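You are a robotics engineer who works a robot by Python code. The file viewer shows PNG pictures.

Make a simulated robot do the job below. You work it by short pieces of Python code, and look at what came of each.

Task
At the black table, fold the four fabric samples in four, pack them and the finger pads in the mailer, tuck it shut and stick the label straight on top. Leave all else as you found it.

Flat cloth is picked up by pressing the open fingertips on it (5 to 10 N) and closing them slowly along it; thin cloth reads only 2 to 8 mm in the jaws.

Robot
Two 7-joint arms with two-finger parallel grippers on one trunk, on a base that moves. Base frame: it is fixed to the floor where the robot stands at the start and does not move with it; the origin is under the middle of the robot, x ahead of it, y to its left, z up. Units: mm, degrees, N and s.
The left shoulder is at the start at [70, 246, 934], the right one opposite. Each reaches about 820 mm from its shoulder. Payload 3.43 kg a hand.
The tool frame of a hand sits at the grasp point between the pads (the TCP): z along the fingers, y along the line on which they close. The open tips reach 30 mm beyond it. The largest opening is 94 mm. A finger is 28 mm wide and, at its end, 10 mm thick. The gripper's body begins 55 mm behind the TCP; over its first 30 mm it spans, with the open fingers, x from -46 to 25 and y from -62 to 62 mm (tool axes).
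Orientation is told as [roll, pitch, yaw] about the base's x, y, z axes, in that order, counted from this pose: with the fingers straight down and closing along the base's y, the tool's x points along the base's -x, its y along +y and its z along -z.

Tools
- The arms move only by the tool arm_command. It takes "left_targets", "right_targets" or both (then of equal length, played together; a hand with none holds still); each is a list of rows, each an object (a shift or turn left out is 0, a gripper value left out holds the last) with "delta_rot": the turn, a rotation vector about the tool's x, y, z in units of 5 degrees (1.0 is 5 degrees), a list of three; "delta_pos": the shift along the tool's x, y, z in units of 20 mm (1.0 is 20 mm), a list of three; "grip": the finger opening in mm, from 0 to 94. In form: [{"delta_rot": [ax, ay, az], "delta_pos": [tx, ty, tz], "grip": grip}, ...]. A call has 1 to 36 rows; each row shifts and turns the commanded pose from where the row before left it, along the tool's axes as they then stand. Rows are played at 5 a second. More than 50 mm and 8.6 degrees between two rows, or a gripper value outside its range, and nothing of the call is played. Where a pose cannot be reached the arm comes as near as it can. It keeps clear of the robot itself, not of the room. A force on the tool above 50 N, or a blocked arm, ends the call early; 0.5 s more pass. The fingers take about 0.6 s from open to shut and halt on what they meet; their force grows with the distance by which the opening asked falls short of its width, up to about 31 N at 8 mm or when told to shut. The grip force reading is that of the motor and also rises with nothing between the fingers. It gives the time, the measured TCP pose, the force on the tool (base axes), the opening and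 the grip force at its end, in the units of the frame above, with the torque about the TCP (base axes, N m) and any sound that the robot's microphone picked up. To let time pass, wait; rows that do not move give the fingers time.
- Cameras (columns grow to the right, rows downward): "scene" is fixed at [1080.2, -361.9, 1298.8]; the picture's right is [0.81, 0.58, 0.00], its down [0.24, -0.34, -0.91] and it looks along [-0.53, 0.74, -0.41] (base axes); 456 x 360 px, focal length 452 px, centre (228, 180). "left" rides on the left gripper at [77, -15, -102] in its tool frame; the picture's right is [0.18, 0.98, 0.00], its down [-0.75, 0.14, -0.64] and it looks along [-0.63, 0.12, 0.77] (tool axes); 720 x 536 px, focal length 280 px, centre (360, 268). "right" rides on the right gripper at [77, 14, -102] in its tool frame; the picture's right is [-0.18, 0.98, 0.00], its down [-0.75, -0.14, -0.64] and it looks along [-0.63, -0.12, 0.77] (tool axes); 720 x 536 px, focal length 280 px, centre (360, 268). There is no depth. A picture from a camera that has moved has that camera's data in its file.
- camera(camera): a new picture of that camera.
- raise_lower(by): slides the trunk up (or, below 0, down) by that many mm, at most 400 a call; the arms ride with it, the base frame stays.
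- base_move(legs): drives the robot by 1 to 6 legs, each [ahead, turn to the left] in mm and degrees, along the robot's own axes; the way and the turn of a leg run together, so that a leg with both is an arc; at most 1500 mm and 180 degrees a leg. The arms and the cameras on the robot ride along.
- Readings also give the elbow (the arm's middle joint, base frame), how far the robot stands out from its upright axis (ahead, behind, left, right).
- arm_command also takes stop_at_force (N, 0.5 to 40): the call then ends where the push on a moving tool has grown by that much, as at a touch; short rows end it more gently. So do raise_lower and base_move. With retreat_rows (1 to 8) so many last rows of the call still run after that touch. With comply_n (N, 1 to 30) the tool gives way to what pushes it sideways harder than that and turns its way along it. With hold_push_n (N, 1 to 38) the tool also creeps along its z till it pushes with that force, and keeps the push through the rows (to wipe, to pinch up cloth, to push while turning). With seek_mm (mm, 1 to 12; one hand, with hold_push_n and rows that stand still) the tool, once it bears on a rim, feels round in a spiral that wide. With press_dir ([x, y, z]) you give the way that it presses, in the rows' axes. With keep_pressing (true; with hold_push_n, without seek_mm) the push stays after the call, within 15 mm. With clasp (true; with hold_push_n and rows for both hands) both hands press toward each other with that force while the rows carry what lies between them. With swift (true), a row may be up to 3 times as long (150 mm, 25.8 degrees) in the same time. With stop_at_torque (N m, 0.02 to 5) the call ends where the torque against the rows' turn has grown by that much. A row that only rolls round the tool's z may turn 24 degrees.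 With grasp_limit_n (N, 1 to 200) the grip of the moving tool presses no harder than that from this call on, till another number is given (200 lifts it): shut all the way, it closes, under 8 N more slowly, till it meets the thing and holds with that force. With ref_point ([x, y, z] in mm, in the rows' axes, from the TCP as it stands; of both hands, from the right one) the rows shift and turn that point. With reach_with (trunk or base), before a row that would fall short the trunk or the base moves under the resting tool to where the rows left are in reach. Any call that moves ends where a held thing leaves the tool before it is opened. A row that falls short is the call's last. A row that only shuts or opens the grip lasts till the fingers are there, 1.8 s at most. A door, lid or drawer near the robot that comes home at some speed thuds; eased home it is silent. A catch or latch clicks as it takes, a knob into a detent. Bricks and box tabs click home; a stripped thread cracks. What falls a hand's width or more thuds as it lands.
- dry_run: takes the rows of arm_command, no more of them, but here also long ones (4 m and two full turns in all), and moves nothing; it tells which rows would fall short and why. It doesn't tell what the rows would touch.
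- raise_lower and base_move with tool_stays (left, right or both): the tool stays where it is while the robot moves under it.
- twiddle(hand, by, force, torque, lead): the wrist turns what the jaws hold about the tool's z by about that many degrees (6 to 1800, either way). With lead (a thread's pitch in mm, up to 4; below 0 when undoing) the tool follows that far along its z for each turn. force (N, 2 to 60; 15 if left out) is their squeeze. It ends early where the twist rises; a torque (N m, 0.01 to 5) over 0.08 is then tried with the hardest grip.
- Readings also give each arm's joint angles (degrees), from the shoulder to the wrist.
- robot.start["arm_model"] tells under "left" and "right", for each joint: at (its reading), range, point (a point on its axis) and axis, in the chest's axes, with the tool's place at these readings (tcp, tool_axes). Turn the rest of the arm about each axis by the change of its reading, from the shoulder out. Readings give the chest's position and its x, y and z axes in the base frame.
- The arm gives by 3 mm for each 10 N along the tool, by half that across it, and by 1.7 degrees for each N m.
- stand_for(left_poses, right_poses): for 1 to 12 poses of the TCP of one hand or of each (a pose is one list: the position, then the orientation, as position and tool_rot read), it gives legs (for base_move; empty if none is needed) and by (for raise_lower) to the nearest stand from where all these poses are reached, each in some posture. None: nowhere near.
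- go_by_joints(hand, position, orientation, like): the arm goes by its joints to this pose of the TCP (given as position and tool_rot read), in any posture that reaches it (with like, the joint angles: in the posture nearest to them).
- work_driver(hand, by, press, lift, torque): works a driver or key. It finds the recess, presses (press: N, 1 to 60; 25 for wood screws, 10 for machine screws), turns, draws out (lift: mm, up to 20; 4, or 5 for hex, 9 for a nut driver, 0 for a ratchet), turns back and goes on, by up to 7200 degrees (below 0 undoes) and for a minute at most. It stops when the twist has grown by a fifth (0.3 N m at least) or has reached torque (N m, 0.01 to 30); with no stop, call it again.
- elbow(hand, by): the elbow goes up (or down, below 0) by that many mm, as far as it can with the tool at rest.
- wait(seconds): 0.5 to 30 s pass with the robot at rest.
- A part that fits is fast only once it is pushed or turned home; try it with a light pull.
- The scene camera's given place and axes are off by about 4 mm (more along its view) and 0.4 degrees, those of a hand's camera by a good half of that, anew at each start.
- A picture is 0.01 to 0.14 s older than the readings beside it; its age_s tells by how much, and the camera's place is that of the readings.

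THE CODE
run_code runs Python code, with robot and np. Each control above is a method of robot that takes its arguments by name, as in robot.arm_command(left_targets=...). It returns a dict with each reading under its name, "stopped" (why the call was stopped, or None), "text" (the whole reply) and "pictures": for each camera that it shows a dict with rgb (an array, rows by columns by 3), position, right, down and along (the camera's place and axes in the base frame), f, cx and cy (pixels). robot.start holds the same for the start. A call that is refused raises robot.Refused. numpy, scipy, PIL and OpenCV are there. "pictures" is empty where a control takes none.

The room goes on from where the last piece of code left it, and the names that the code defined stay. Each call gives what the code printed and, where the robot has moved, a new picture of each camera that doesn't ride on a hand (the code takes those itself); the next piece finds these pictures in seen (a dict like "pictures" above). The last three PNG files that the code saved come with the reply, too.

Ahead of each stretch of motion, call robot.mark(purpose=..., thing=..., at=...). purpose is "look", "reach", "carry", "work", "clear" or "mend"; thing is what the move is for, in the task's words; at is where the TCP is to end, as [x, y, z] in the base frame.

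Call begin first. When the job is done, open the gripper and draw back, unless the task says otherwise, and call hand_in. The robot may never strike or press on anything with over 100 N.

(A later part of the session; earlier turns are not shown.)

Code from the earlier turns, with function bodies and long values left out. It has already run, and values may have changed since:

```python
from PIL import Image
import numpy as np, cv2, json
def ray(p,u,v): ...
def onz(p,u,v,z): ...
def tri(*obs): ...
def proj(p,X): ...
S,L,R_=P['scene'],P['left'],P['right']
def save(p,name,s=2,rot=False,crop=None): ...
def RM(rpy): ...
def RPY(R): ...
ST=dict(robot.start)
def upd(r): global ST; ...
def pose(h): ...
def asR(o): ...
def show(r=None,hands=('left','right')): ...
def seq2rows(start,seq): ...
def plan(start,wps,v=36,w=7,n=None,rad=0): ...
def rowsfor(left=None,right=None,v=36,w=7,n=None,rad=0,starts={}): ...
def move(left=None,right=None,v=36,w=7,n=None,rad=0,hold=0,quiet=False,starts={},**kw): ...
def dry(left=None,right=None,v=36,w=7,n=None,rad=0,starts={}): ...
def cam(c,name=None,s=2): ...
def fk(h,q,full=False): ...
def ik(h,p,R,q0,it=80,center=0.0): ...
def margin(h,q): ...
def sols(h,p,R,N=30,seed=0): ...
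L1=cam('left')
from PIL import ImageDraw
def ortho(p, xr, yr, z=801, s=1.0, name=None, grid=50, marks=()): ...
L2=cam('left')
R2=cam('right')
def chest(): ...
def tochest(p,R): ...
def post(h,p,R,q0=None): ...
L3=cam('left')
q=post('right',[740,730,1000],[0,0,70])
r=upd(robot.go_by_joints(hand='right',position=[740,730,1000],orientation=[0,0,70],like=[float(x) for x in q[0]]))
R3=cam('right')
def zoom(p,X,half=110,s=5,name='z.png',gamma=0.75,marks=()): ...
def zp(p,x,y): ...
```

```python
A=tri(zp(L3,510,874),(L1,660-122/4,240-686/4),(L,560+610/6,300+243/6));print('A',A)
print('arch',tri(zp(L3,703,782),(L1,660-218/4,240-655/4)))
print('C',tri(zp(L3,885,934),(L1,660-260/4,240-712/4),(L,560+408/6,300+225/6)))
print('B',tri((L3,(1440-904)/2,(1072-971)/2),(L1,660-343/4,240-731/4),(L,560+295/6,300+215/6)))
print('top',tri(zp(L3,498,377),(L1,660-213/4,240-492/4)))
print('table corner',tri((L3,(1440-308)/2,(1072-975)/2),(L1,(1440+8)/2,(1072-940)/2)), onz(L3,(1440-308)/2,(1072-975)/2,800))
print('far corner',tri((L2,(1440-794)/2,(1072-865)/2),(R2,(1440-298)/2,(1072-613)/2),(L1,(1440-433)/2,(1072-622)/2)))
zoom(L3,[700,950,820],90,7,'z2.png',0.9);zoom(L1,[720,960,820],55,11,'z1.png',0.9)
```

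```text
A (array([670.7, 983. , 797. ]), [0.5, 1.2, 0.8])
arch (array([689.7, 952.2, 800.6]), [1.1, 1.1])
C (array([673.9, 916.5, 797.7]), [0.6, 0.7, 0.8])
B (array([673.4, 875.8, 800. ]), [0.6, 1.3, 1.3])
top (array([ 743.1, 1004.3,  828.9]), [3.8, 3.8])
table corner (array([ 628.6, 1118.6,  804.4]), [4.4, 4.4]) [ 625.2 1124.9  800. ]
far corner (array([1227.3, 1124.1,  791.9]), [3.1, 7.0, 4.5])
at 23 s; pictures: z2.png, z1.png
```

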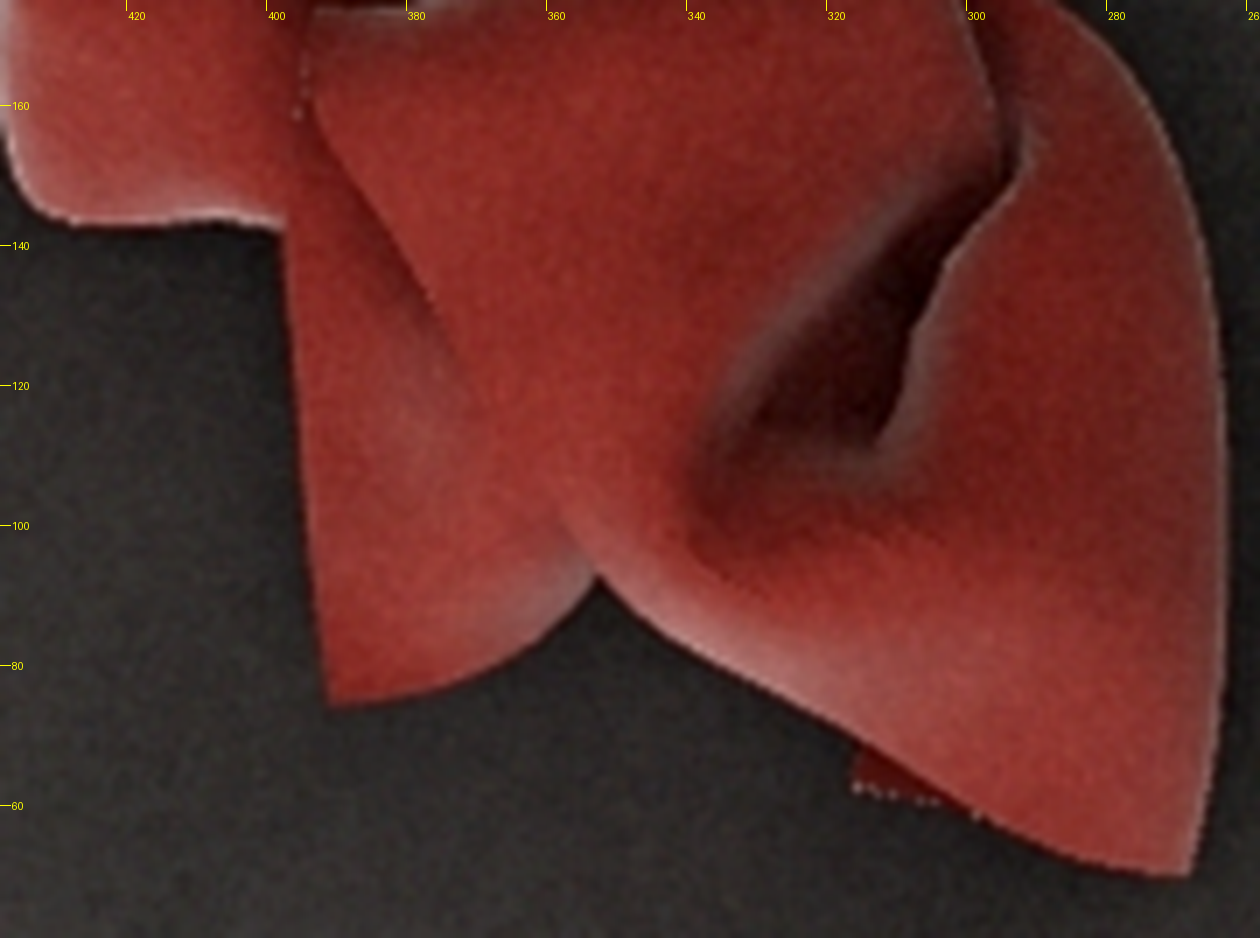

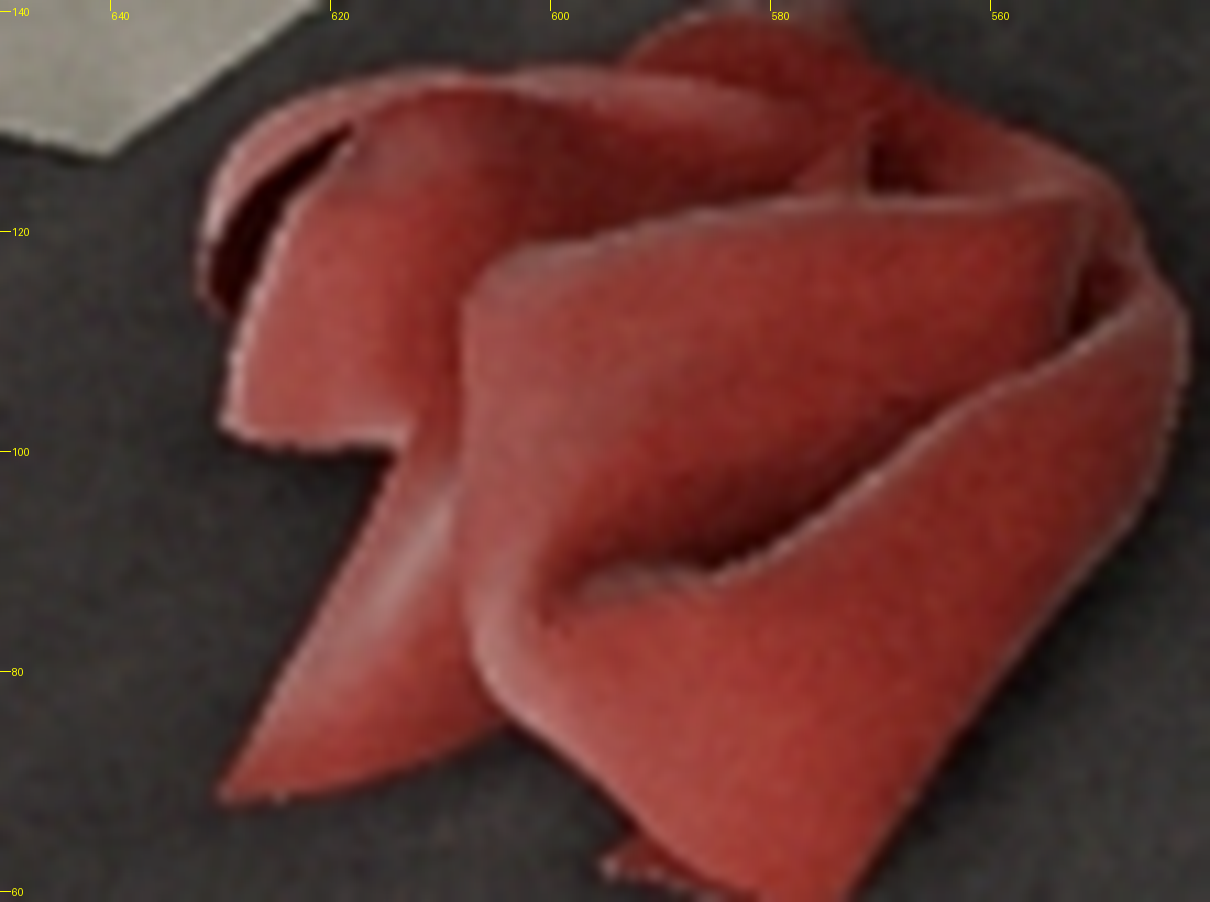

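```python
def still(n,g=None): 
    return [dict(delta_pos=[0,0,0],**({} if g is None else {'grip':g})) for _ in range(n)]
def dirv(a): return np.array([np.cos(np.radians(a)),np.sin(np.radians(a)),0.])
c=np.array([671,983,0])+16*dirv(-25)
wp=[([c[0],c[1],880],[0,0,-115],42),([c[0],c[1],836],[0,0,-115],42)]
dry(left=wp,w=8)
robot.mark(purpose='reach',thing='corner of the red fabric sample',at=[c[0],c[1],828])
move(left=wp,v=25,w=8)
L4=cam('left');save(L4,'l.png',2,True)
R4=cam('right')
```

```text
every row is in reach
t 26.8 stopped: None base [349.3, 676.0, -0.1] chest [349.2, 679.2, 1184.4]
  left [685.8, 975.6, 836.0] [0.0, -0.3, -114.9] F [-0.1, 0.0, 0.6] T [0.0, -0.02, 0.02] w 40.5 gf 0.1 J [133.5, 9.3, -7.4, 131.4, -23.2, -2.0, -102.2] el [648.0, 974.0, 1360.0]
  >> left joints allow a turn about the tool's z of: [130.0, -360.0]
at 27 s; pictures: scene, l.png
```

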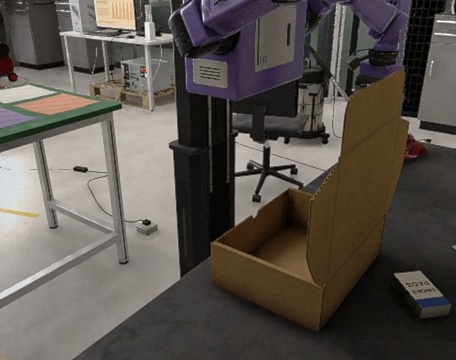

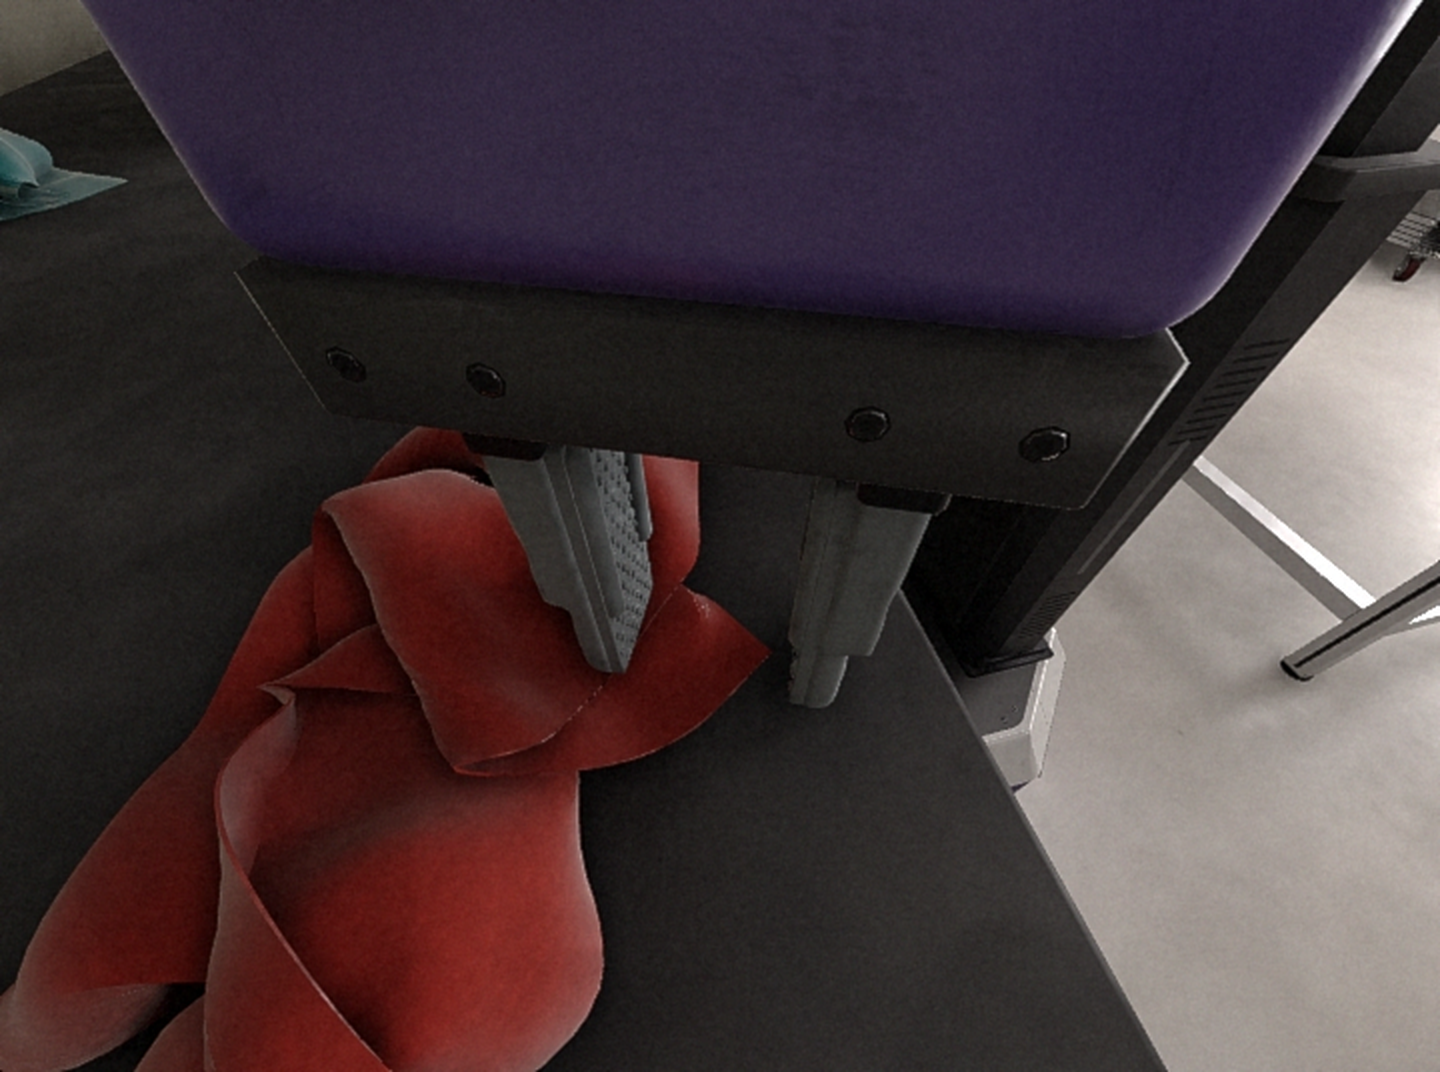

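```python
zoom(L4,[690,975,800],80,8,'z1.png',0.7)
print(onz(*zp(L4,640,480),800))
print('tip',onz(L4,(1440-771)/2,(1072-654)/2,798))
print('loop',tri((L4,(1440-455)/2,(1072-768)/2),(L3,393.5,173.5)))
save(R4,'r.png',2,True)
```

```text
[690.1 975.2 800. ]
tip [673.3 982.2 798. ]
loop (array([ 747.3, 1003.9,  825.2]), [0.7, 0.7])
at 27 s; pictures: z1.png, r.png
```

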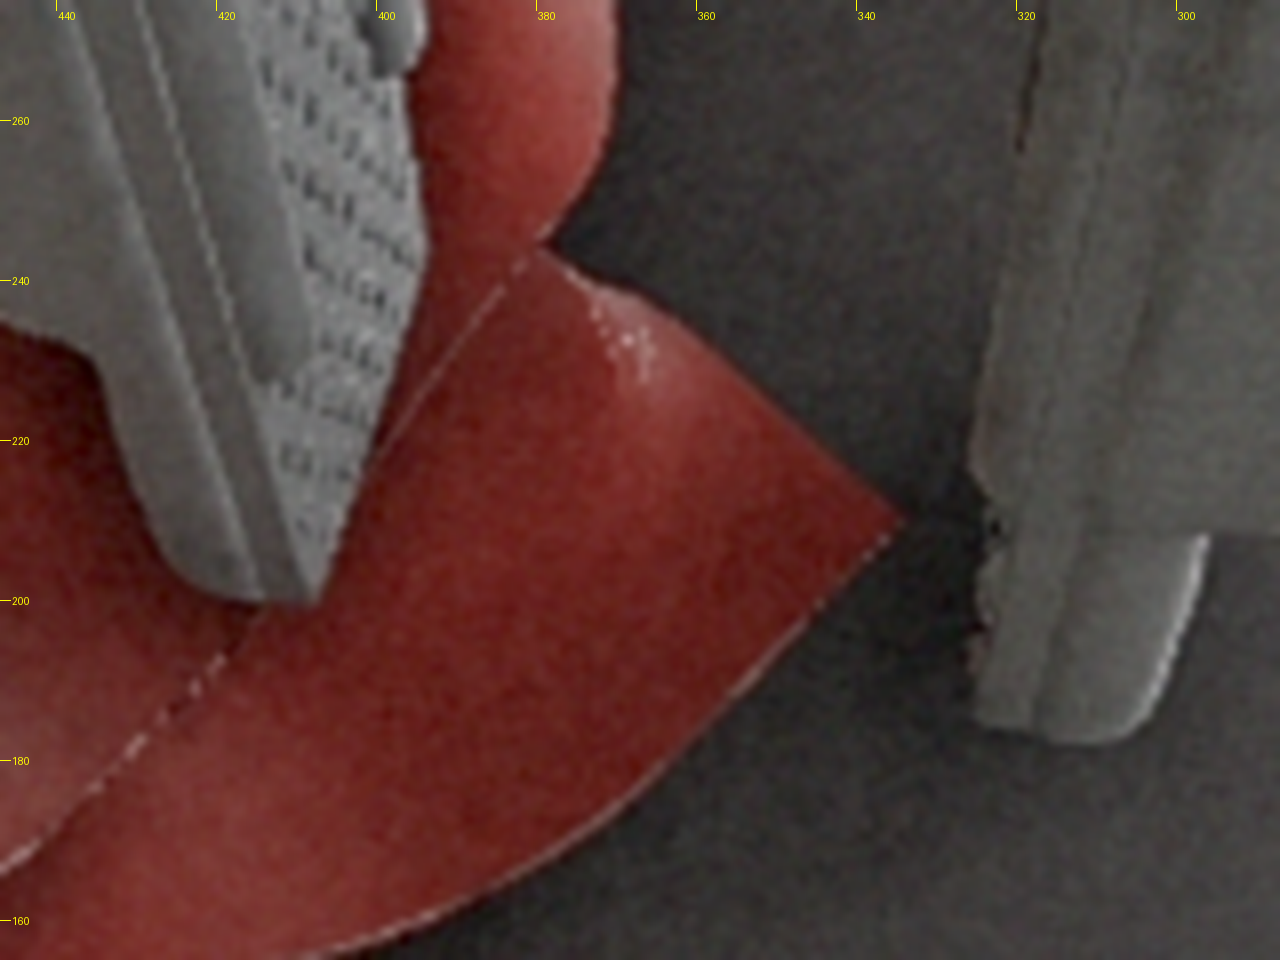

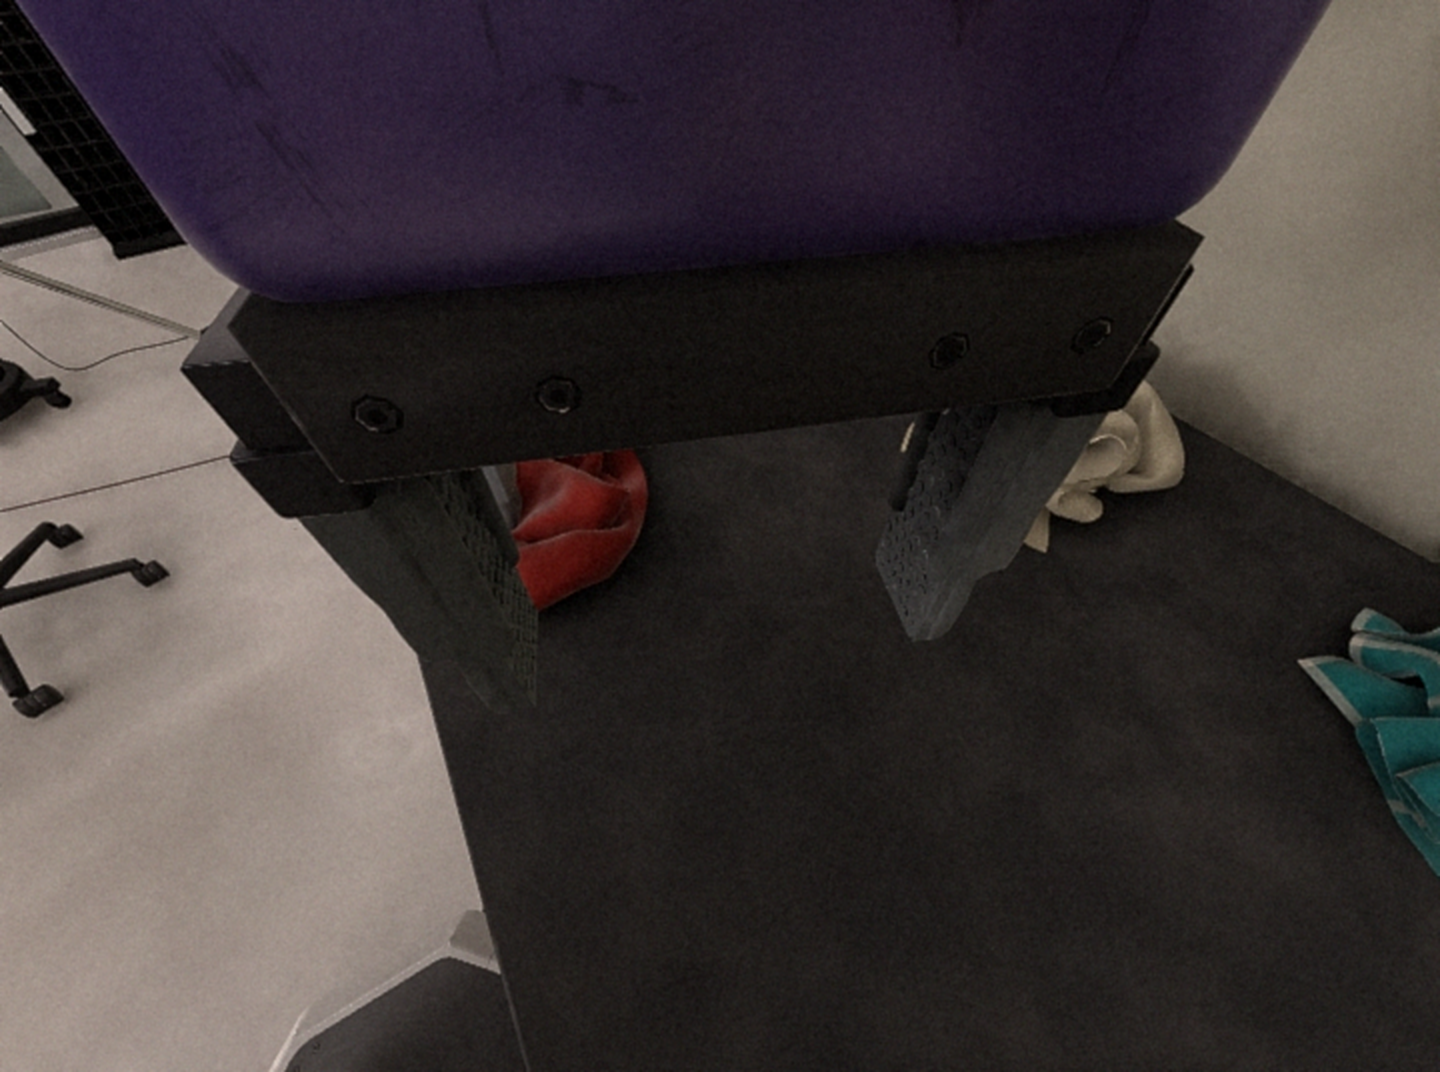

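```python
def pinch(h,g0,F=7,steps=5,pre=3,quiet=False):
    hs=[h] if isinstance(h,str) else h
    rows=still(pre)+[dict(delta_pos=[0,0,0],grip=float(g)) for g in np.linspace(g0,0,steps+1)[1:]]+still(1)
    r=upd(robot.arm_command(**{x+'_targets':rows for x in hs},hold_push_n=F))
    if not quiet: show(r,hs)
    return r
c=np.array([672.5,982.5,0])+7*dirv(-42)
robot.mark(purpose='reach',thing='corner of the red fabric sample',at=[c[0],c[1],828])
move(left=[([684,976,856],[0,0,-120],32),([c[0],c[1],850],[0,0,-132],32),([c[0],c[1],833],[0,0,-132],32)],v=12,w=6,rad=6)
L5=cam('left');zoom(L5,[685,975,800],100,6,'z1.png',0.7)
```

```text
t 28.5 stopped: None base [349.3, 676.0, -0.1] chest [349.8, 679.4, 1184.4]
  left [677.8, 978.4, 833.3] [0.3, 0.2, -132.3] F [0.2, -0.5, 0.5] T [0.04, 0.0, 0.03] w 31.6 gf 0.1 J [133.1, 8.5, -8.3, 132.9, -33.3, 1.0, -111.1] el [650.0, 971.0, 1358.0]
  >> left joints allow a turn about the tool's z of: [190.0, -360.0]
at 29 s; pictures: scene, z1.png
```

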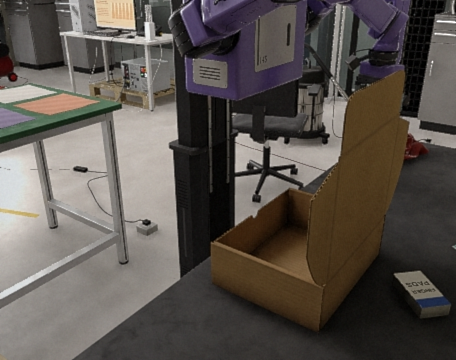

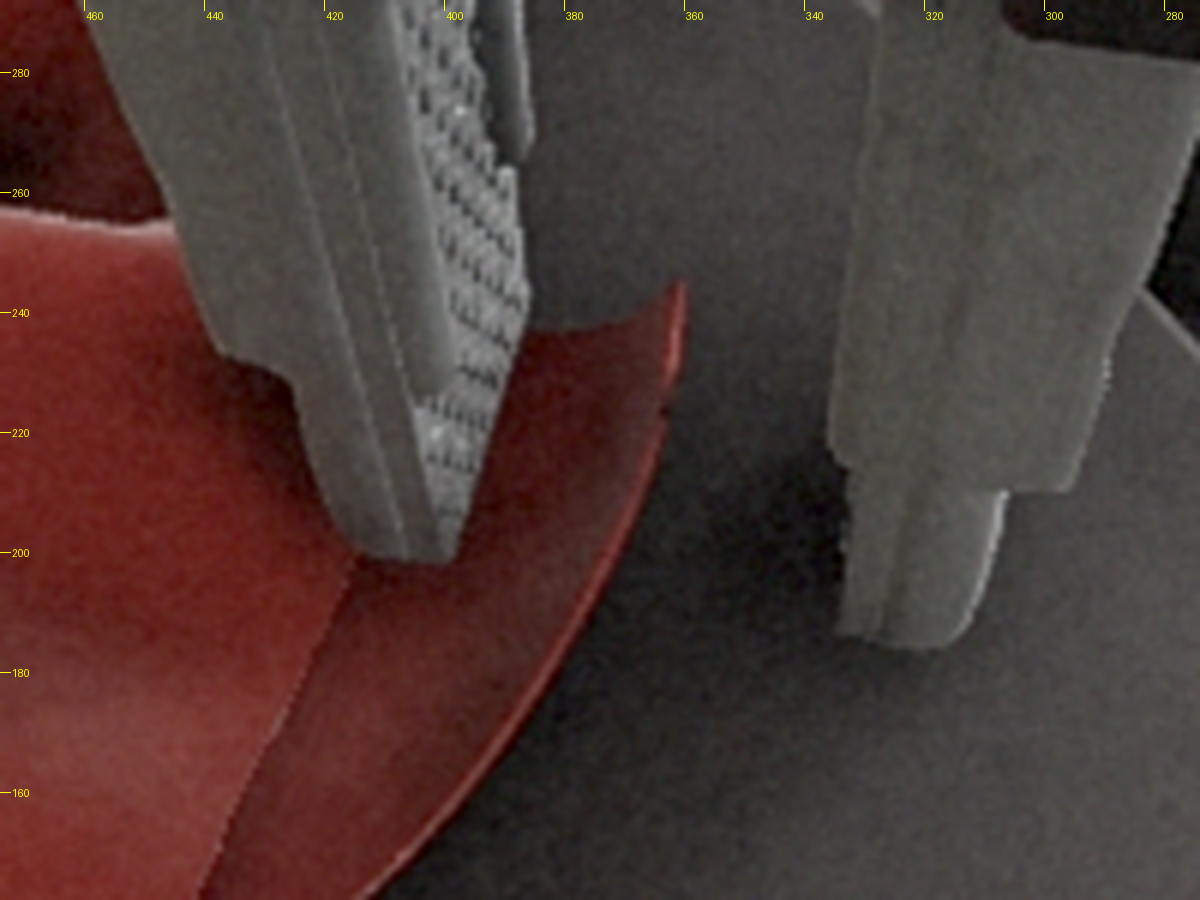

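```python
robot.mark(purpose='work',thing='pinch the corner of the red fabric sample',at=[678,978,828])
r=pinch('left',32,F=5,steps=4,pre=2)
L5=cam('left');zoom(L5,[685,975,800],100,6,'z1.png',0.7)
```

```text
t 30.7 stopped: None base [349.3, 676.0, -0.1] chest [348.9, 679.0, 1184.4]
  left [677.7, 977.5, 831.9] [0.2, 0.5, -132.2] F [0.4, -0.2, 3.8] T [0.03, 0.0, 0.01] w 1.7 gf 30.4 J [132.6, 7.8, -8.2, 132.7, -33.1, 1.5, -110.8] el [652.0, 967.0, 1357.0]
  >> left joints allow a turn about the tool's z of: [190.0, -360.0]
at 31 s; pictures: scene, z1.png
```

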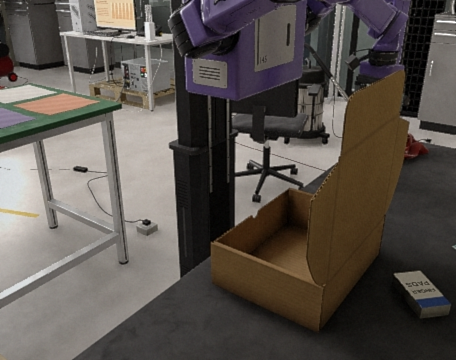

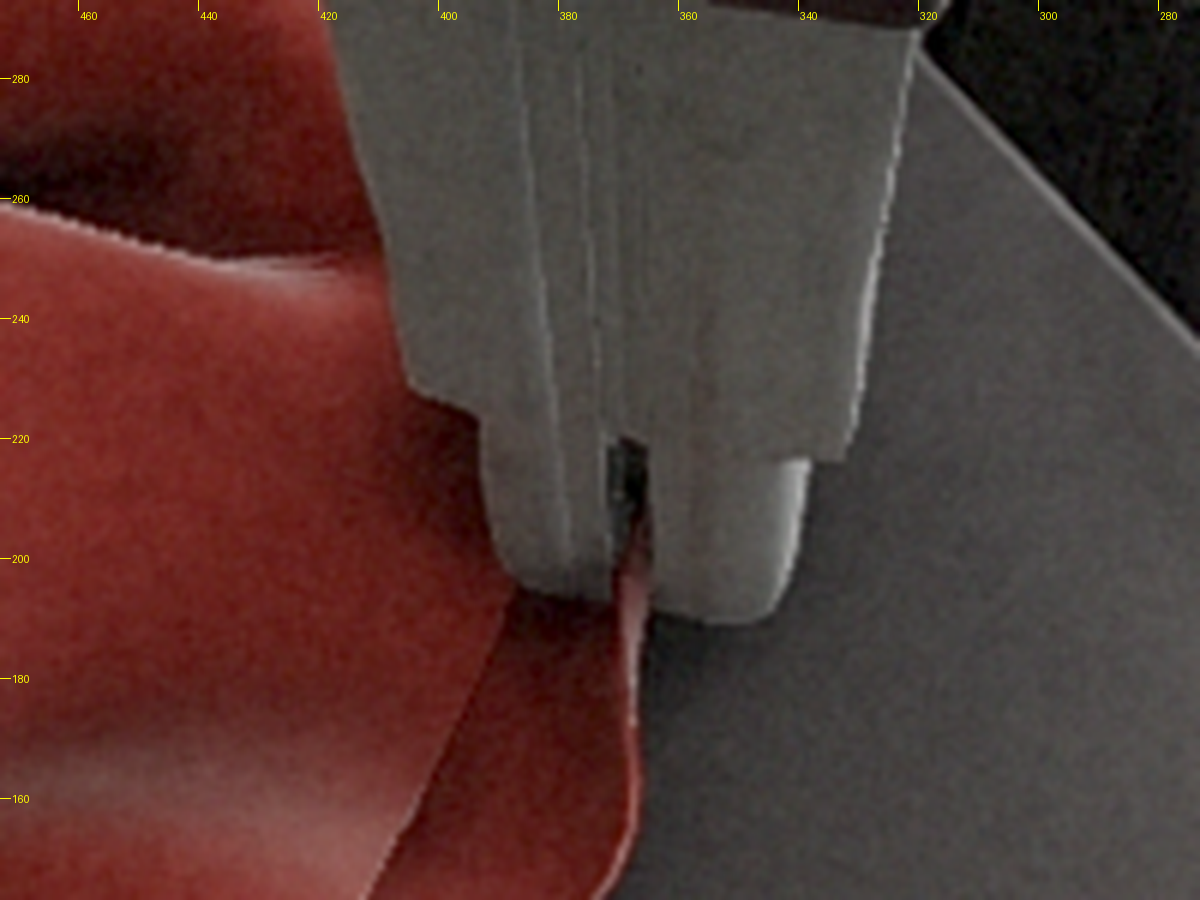

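```python
robot.mark(purpose='work',thing='open out the red fabric sample',at=[705,1030,1035])
lw=[([672,990,900],[0,0,-125]),([705,1030,1035],[0,0,-100])]
rw=[([700,820,970],[0,0,80],40)]
dry(left=lw,right=rw,v=22)
move(left=lw,right=rw,v=22,rad=30,hold=2)
L6=cam('left');R6=cam('right');save(L6,'l.png',2,True);save(R6,'r.png',2,True)
```

```text
every row is in reach
t 33.4 stopped: None base [349.3, 676.0, -0.1] chest [349.6, 679.4, 1184.2]
  left [706.6, 1030.5, 1033.3] [-0.4, 0.0, -100.3] F [0.0, -0.3, -0.1] T [0.04, 0.0, -0.05] w 1.7 gf 30.9 J [169.5, -3.0, -22.0, 132.6, 22.2, -46.0, -117.2] el [500.0, 921.0, 1464.0]
  right [700.3, 820.7, 970.1] [-0.3, 0.1, 80.0] F [0.0, -0.2, 0.1] T [0.03, -0.01, 0.0] w 40.1 gf 0.0 J [112.5, -9.9, 69.3, 91.2, -44.2, -78.9, 34.2] el [681.0, 509.1, 1282.0]
  >> left joints allow a turn about the tool's z of: [50.0, -80.0]
  >> right joints allow a turn about the tool's z of: [80.0, -230.0]
at 34 s; pictures: scene, l.png, r.png
```

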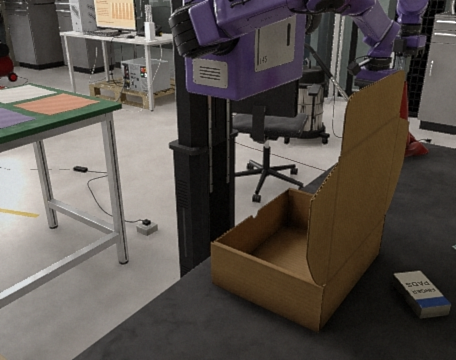

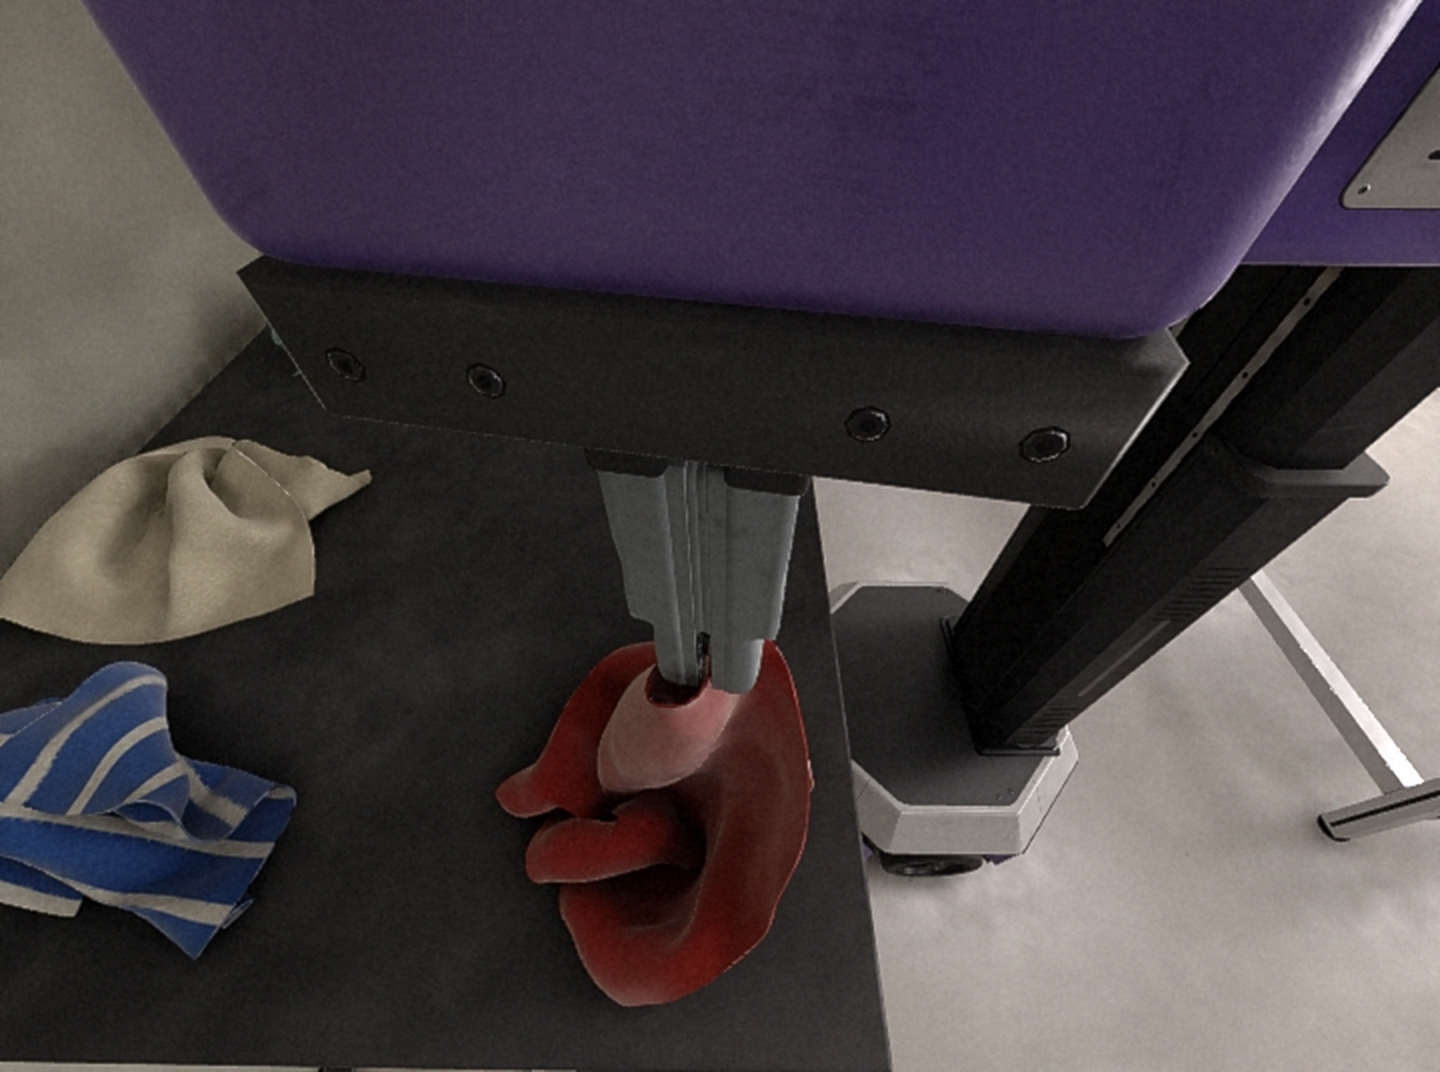

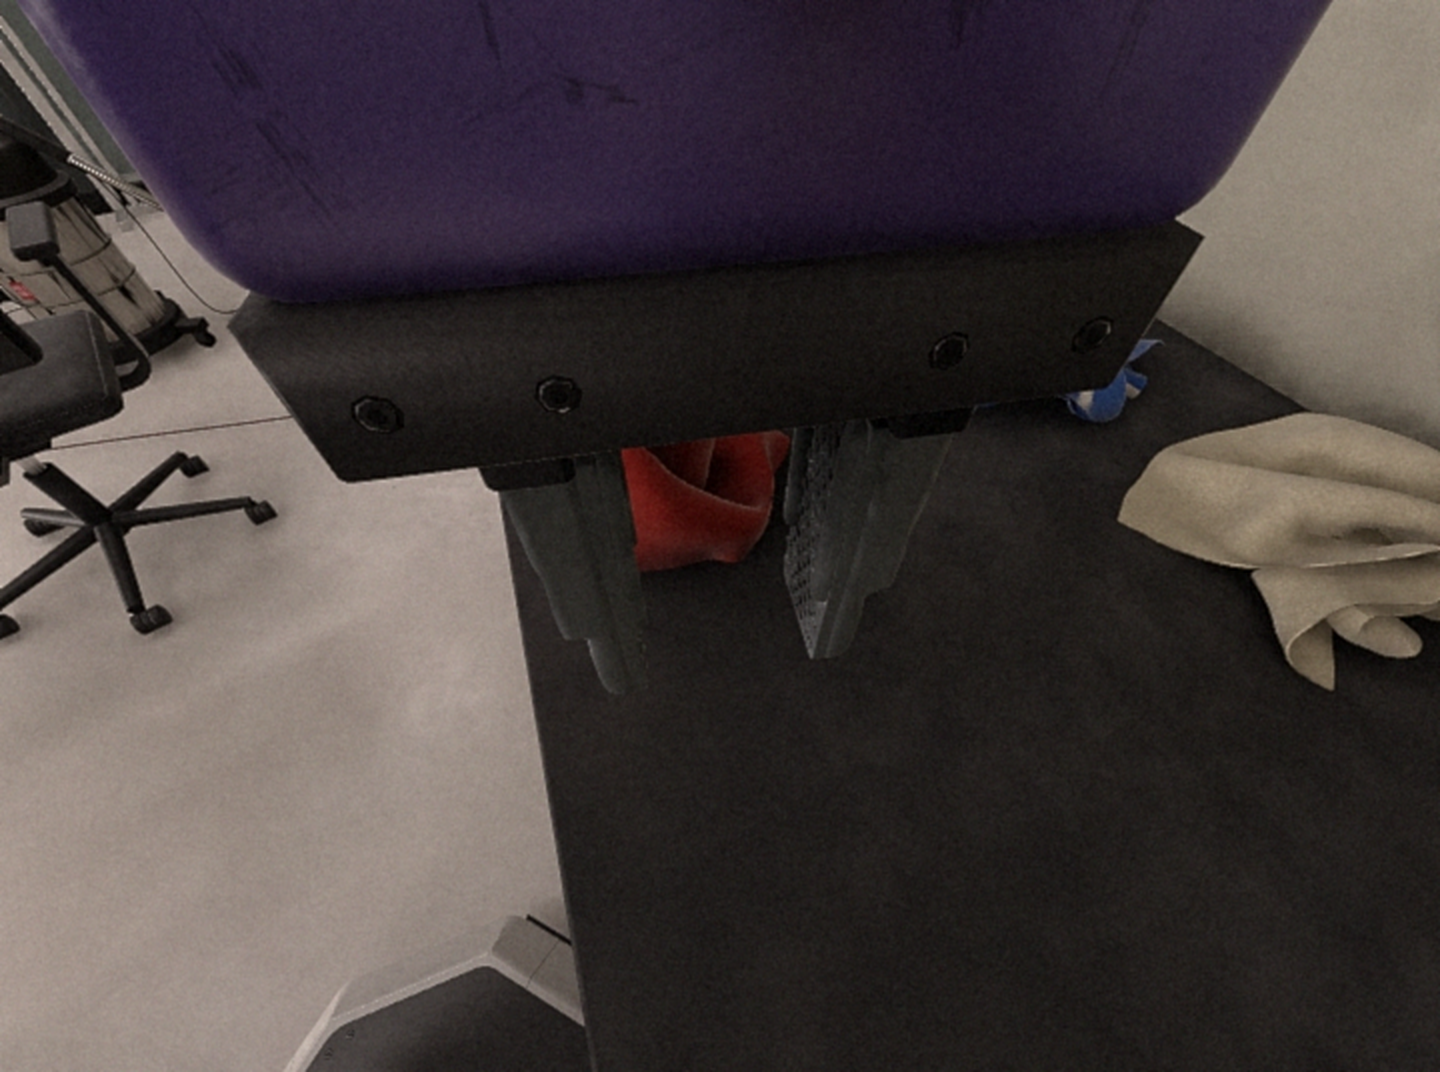

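```python
def ori(z,y=None,x=None):
    z=np.array(z,float);z/=np.linalg.norm(z)
    if y is not None:
        y=np.array(y,float);y-=z*(y@z);y/=np.linalg.norm(y);x=np.cross(y,z)
    else:
        x=np.array(x,float);x-=z*(x@z);x/=np.linalg.norm(x);y=np.cross(z,x)
    return np.array([x,y,z]).T
def YP(yaw,tilt,roll=0): return RM([roll,-tilt,yaw])  # heading, fingers tilted toward heading
lw=[([760,980,1150],[0,0,-95]),([790,900,1245],[0,0,-90])]
rw=[([720,680,1030],YP(80,30),40),([740,640,1090],YP(80,55),40)]
dry(left=lw,right=rw,v=25)
print(post('right',rw[-1][0],rw[-1][1],ST['right_joint angles']),post('left',lw[-1][0],lw[-1][1],ST['left_joint angles']))
```

```text
left hand would fall short: row 3, 4, 5, 6, 7, 8, 9, 10, 11 (row 3: the arm would meet the robot's body; short by 4.0 mm and 0.0 degrees; another posture of the arm reaches the last pose; with reach_with the robot looks for a place from which the rows are in reach)
(array([108.2,  63.5,  74.4, 134.3, -57.2, -36.7, -11.6]), 0.0, 10, array([ 566.6,  185.6, 1225. ])) (array([ 153.2,   45. ,   53.5,  100.2,   -7.2, -119.9,   -5.2]), 0.0, 17, array([ 537.4, 1112.7, 1373.9]))
at 34 s; pictures: scene
```

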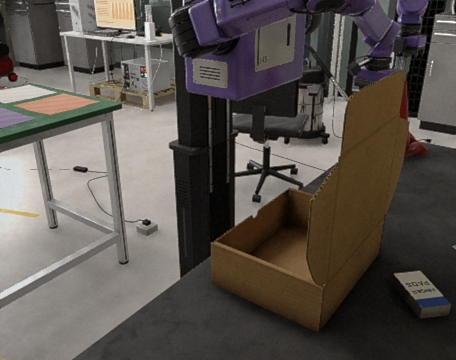

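```python
robot.mark(purpose='work',thing='open out the red fabric sample',at=[790,900,1245])
r=upd(robot.elbow(hand='left',by=-110));show(r,['left'])
dry(left=lw,right=rw,v=25)
```

```text
t 34.7 stopped: None base [349.3, 676.0, -0.1] chest [349.6, 679.1, 1184.0]
  left [706.7, 1030.4, 1033.7] [-0.4, 0.0, -99.8] F [0.0, -0.2, -0.5] T [0.02, 0.0, -0.02] w 1.7 gf 31.1 J [163.8, -15.5, -27.0, 132.5, 44.0, -51.2, -132.5] el [525.0, 860.0, 1448.0]
  >> left hand out of reach, approached as far as the arm can: row 1
left hand would fall short: row 3, 4, 5, 6, 7, 8, 9, 10, 11 (row 3: the arm would meet the robot's body; short by 6.0 mm and 0.0 degrees; another posture of the arm reaches the last pose; with reach_with the robot looks for a place from which the rows are in reach)
at 35 s; pictures: scene
```

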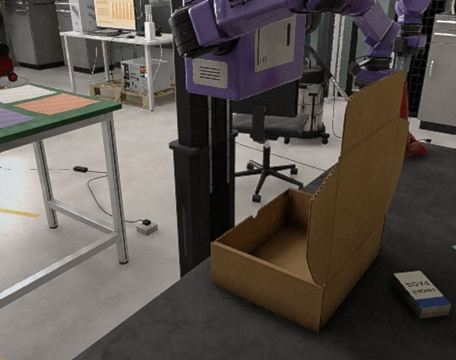

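```python
def jpath(h,q1,n=8):
    q0=np.array(ST[h+'_joint angles']);c,A=chest()
    for s in np.linspace(0,1,n+1):
        P_,Q,pts,_=fk(h,q0+(np.array(q1)-q0)*s,True);print('  ',A@P_+c,RPY(A@Q),'el',A@pts[3]+c,'wr',A@pts[5]+c)
a,b=tochest([790,930,1245],[0,0,-90])
for q in sols('left',a,b,30): print(q,margin('left',q))
q=post('left',[790,930,1245],[0,0,-90],[150,60,50,100,-10,-120,-5]);print(q)
jpath('left',q[0])
```

```text
[ 140.9   53.7   69.3  100.4   -7.5 -134.4    6.1] 29.05529243067778
[143.1  53.2  66.7 100.4  74.8 132.6  86.7] 26.943260967585758
[ -45.1  125.2 -103.1  100.4   -6.5 -139.6   11.5] 20.869261856410752
[ -35.1  127.3 -115.7  100.4   76.7  131.1   87.1] 19.743444173359435
[ -65.5  125.   -78.1  100.4    5.6 -163.4   36.5] 0.4919364532275381
[114.2  54.9 102.3 100.4  37.3 164.   68.4] 0.0
(array([ 144.7,   52.8,   64.6,  100.4,   -7.8, -131.3,    2.8]), 0.0, 25, array([ 545.9, 1138.7, 1336.9]))
   [ 706.7 1030.4 1034. ] [ -0.3  -0.  -99.9] el [ 524.7  859.9 1448.1] wr [ 707.9 1030.2 1224. ]
   [ 697.7  964.7 1013.9] [ -11.   -11.2 -101.6] el [ 539.7  897.  1448.3] wr [ 740.5  993.  1196.8]
   [ 687.   911.4 1015.9] [ -20.9  -18.  -103.1] el [ 552.1  934.3 1443.7] wr [ 765.4  949.5 1184.8]
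   [ 682.5  874.  1034. ] [ -27.8  -20.4 -105.6] el [ 561.4  971.3 1434.7] wr [ 783.7  906.6 1191.4]
   [ 688.4  852.4 1062.6] [ -30.3  -19.1 -109. ] el [ 567.1 1007.7 1421.7] wr [ 796.5  871.8 1217.6]
   [ 705.7  845.8 1098.8] [ -28.2  -14.6 -111.4] el [ 568.8 1043.2 1405.1] wr [ 804.6  852.4 1260.9]
   [ 732.2  854.5 1141.8] [ -21.9   -8.3 -110.1] el [ 566.  1077.2 1385.2] wr [ 807.4  854.1 1316.3]
   [ 762.8  881.3 1191.3] [ -12.1   -2.5 -103.2] el [ 558.5 1109.3 1362.3] wr [ 803.4  880.  1376.9]
   [ 790.  930. 1245.] [  0.   0. -90.] el [ 545.9 1138.7 1336.9] wr [ 790.  930. 1435.]
at 35 s; pictures: none, as the robot has not moved
```

```python
robot.mark(purpose='reach',thing='second corner of the red fabric sample',at=[750,660,1080])
move(right=[([750,660,1080],YP(80,55),40)],v=30,w=8)
robot.mark(purpose='work',thing='lift the red fabric sample so that it hangs open',at=[790,930,1245])
r=upd(robot.go_by_joints(hand='left',position=[790,930,1245],orientation=[0,0,-90],like=[float(x) for x in q[0]]));show(r)
upd(robot.wait(seconds=0.8))
L6=cam('left');R6=cam('right');save(L6,'l.png',2,True);save(R6,'r.png',2,True)
```

```text
t 36.7 stopped: None base [349.3, 676.0, -0.1] chest [349.6, 679.4, 1184.5]
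  right [750.4, 660.1, 1079.5] [0.0, -54.9, 80.0] F [-0.3, 0.4, -1.0] T [0.08, -0.05, -0.03] w 40.1 gf 0.0 J [99.7, 58.8, 81.0, 131.3, -64.1, -37.3, -6.3] el [590.0, 199.0, 1210.0]
  >> right joints allow a turn about the tool's z of: [290.0, -170.0]
Traceback (most recent call last):
  File "code22", line 5, in <module>
    r=upd(robot.go_by_joints(hand='left',position=[790,930,1245],orientation=[0,0,-90],like=[float(x) for x in q[0]]));show(r)
          ~~~~~~~~~~~~~~~~~~^^^^^^^^^^^^^^^^^^^^^^^^^^^^^^^^^^^^^^^^^^^^^^^^^^^^^^^^^^^^^^^^^^^^^^^^^^^^^^^^^^^^^^^^^
Refused: it found no way there; nothing moved
at 37 s; pictures: scene
```

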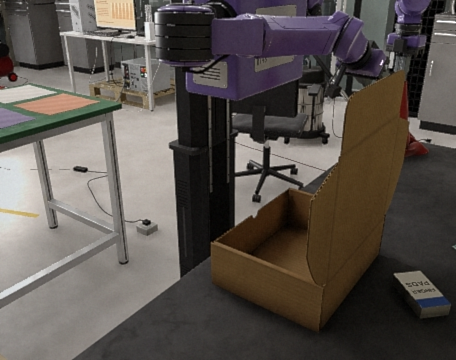

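```python
R6=cam('right');save(R6,'r.png',2,True)
qc=np.array(ST['left_joint angles'])
def family(h,p,R,q0,sign,n=10,step=12):
    a,b=tochest(p,R);q,e=ik(h,a,b,q0,200);out=[]
    prev=None
    for i in range(n):
        P_,Q,pts,axs=fk(h,q,True);J=np.r_[np.cross(axs,P_-pts).T/300,axs.T]
        nv=np.linalg.svd(J)[2][-1]
        if prev is None: nv=nv*np.sign(nv[2])*sign
        else: nv=nv*np.sign(nv@prev)
        prev=nv;q,e=ik(h,a,b,q+step*nv,200);out.append(q)
        c,A=chest();print(i,q,round(e,3),round(margin(h,q)),A@fk(h,q,True)[2][3]+c)
    return out
F=family('left',[790,1000,1130],[0,0,-90],qc,1,12,15)
```

```text
0 [166.7 -13.7 -21.  111.9  39.9 -72.6 -97.4] 0.0 3 [ 512.6  866.5 1454.4]
1 [169.2  -6.6 -16.4 111.9  30.1 -70.4 -90.8] 0.0 1 [ 502.8  900.1 1462.7]
2 [170.   -3.3 -14.5 111.9  25.8 -69.9 -87.6] 0.002 0 [ 499.2  915.5 1464.7]
3 [170.   -3.1 -14.4 111.9  25.5 -69.8 -87.3] 0.003 0 [ 499.3  916.7 1464.7]
4 [170.   -3.  -14.3 111.9  25.4 -69.8 -87.3] 0.004 0 [ 499.3  916.8 1464.7]
5 [170.   -3.  -14.3 111.9  25.4 -69.8 -87.3] 0.004 0 [ 499.3  916.8 1464.7]
6 [170.   -3.  -14.3 111.9  25.4 -69.8 -87.3] 0.004 0 [ 499.3  916.8 1464.7]
7 [170.   -3.  -14.3 111.9  25.4 -69.8 -87.3] 0.004 0 [ 499.3  916.8 1464.7]
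8 [170.   -3.  -14.3 111.9  25.4 -69.8 -87.3] 0.004 0 [ 499.3  916.8 1464.7]
9 [170.   -3.  -14.3 111.9  25.4 -69.8 -87.3] 0.004 0 [ 499.3  916.8 1464.7]
10 [170.   -3.  -14.3 111.9  25.4 -69.8 -87.3] 0.004 0 [ 499.3  916.8 1464.7]
11 [170.   -3.  -14.3 111.9  25.4 -69.8 -87.3] 0.004 0 [ 499.3  916.8 1464.7]
at 37 s; pictures: r.png
```

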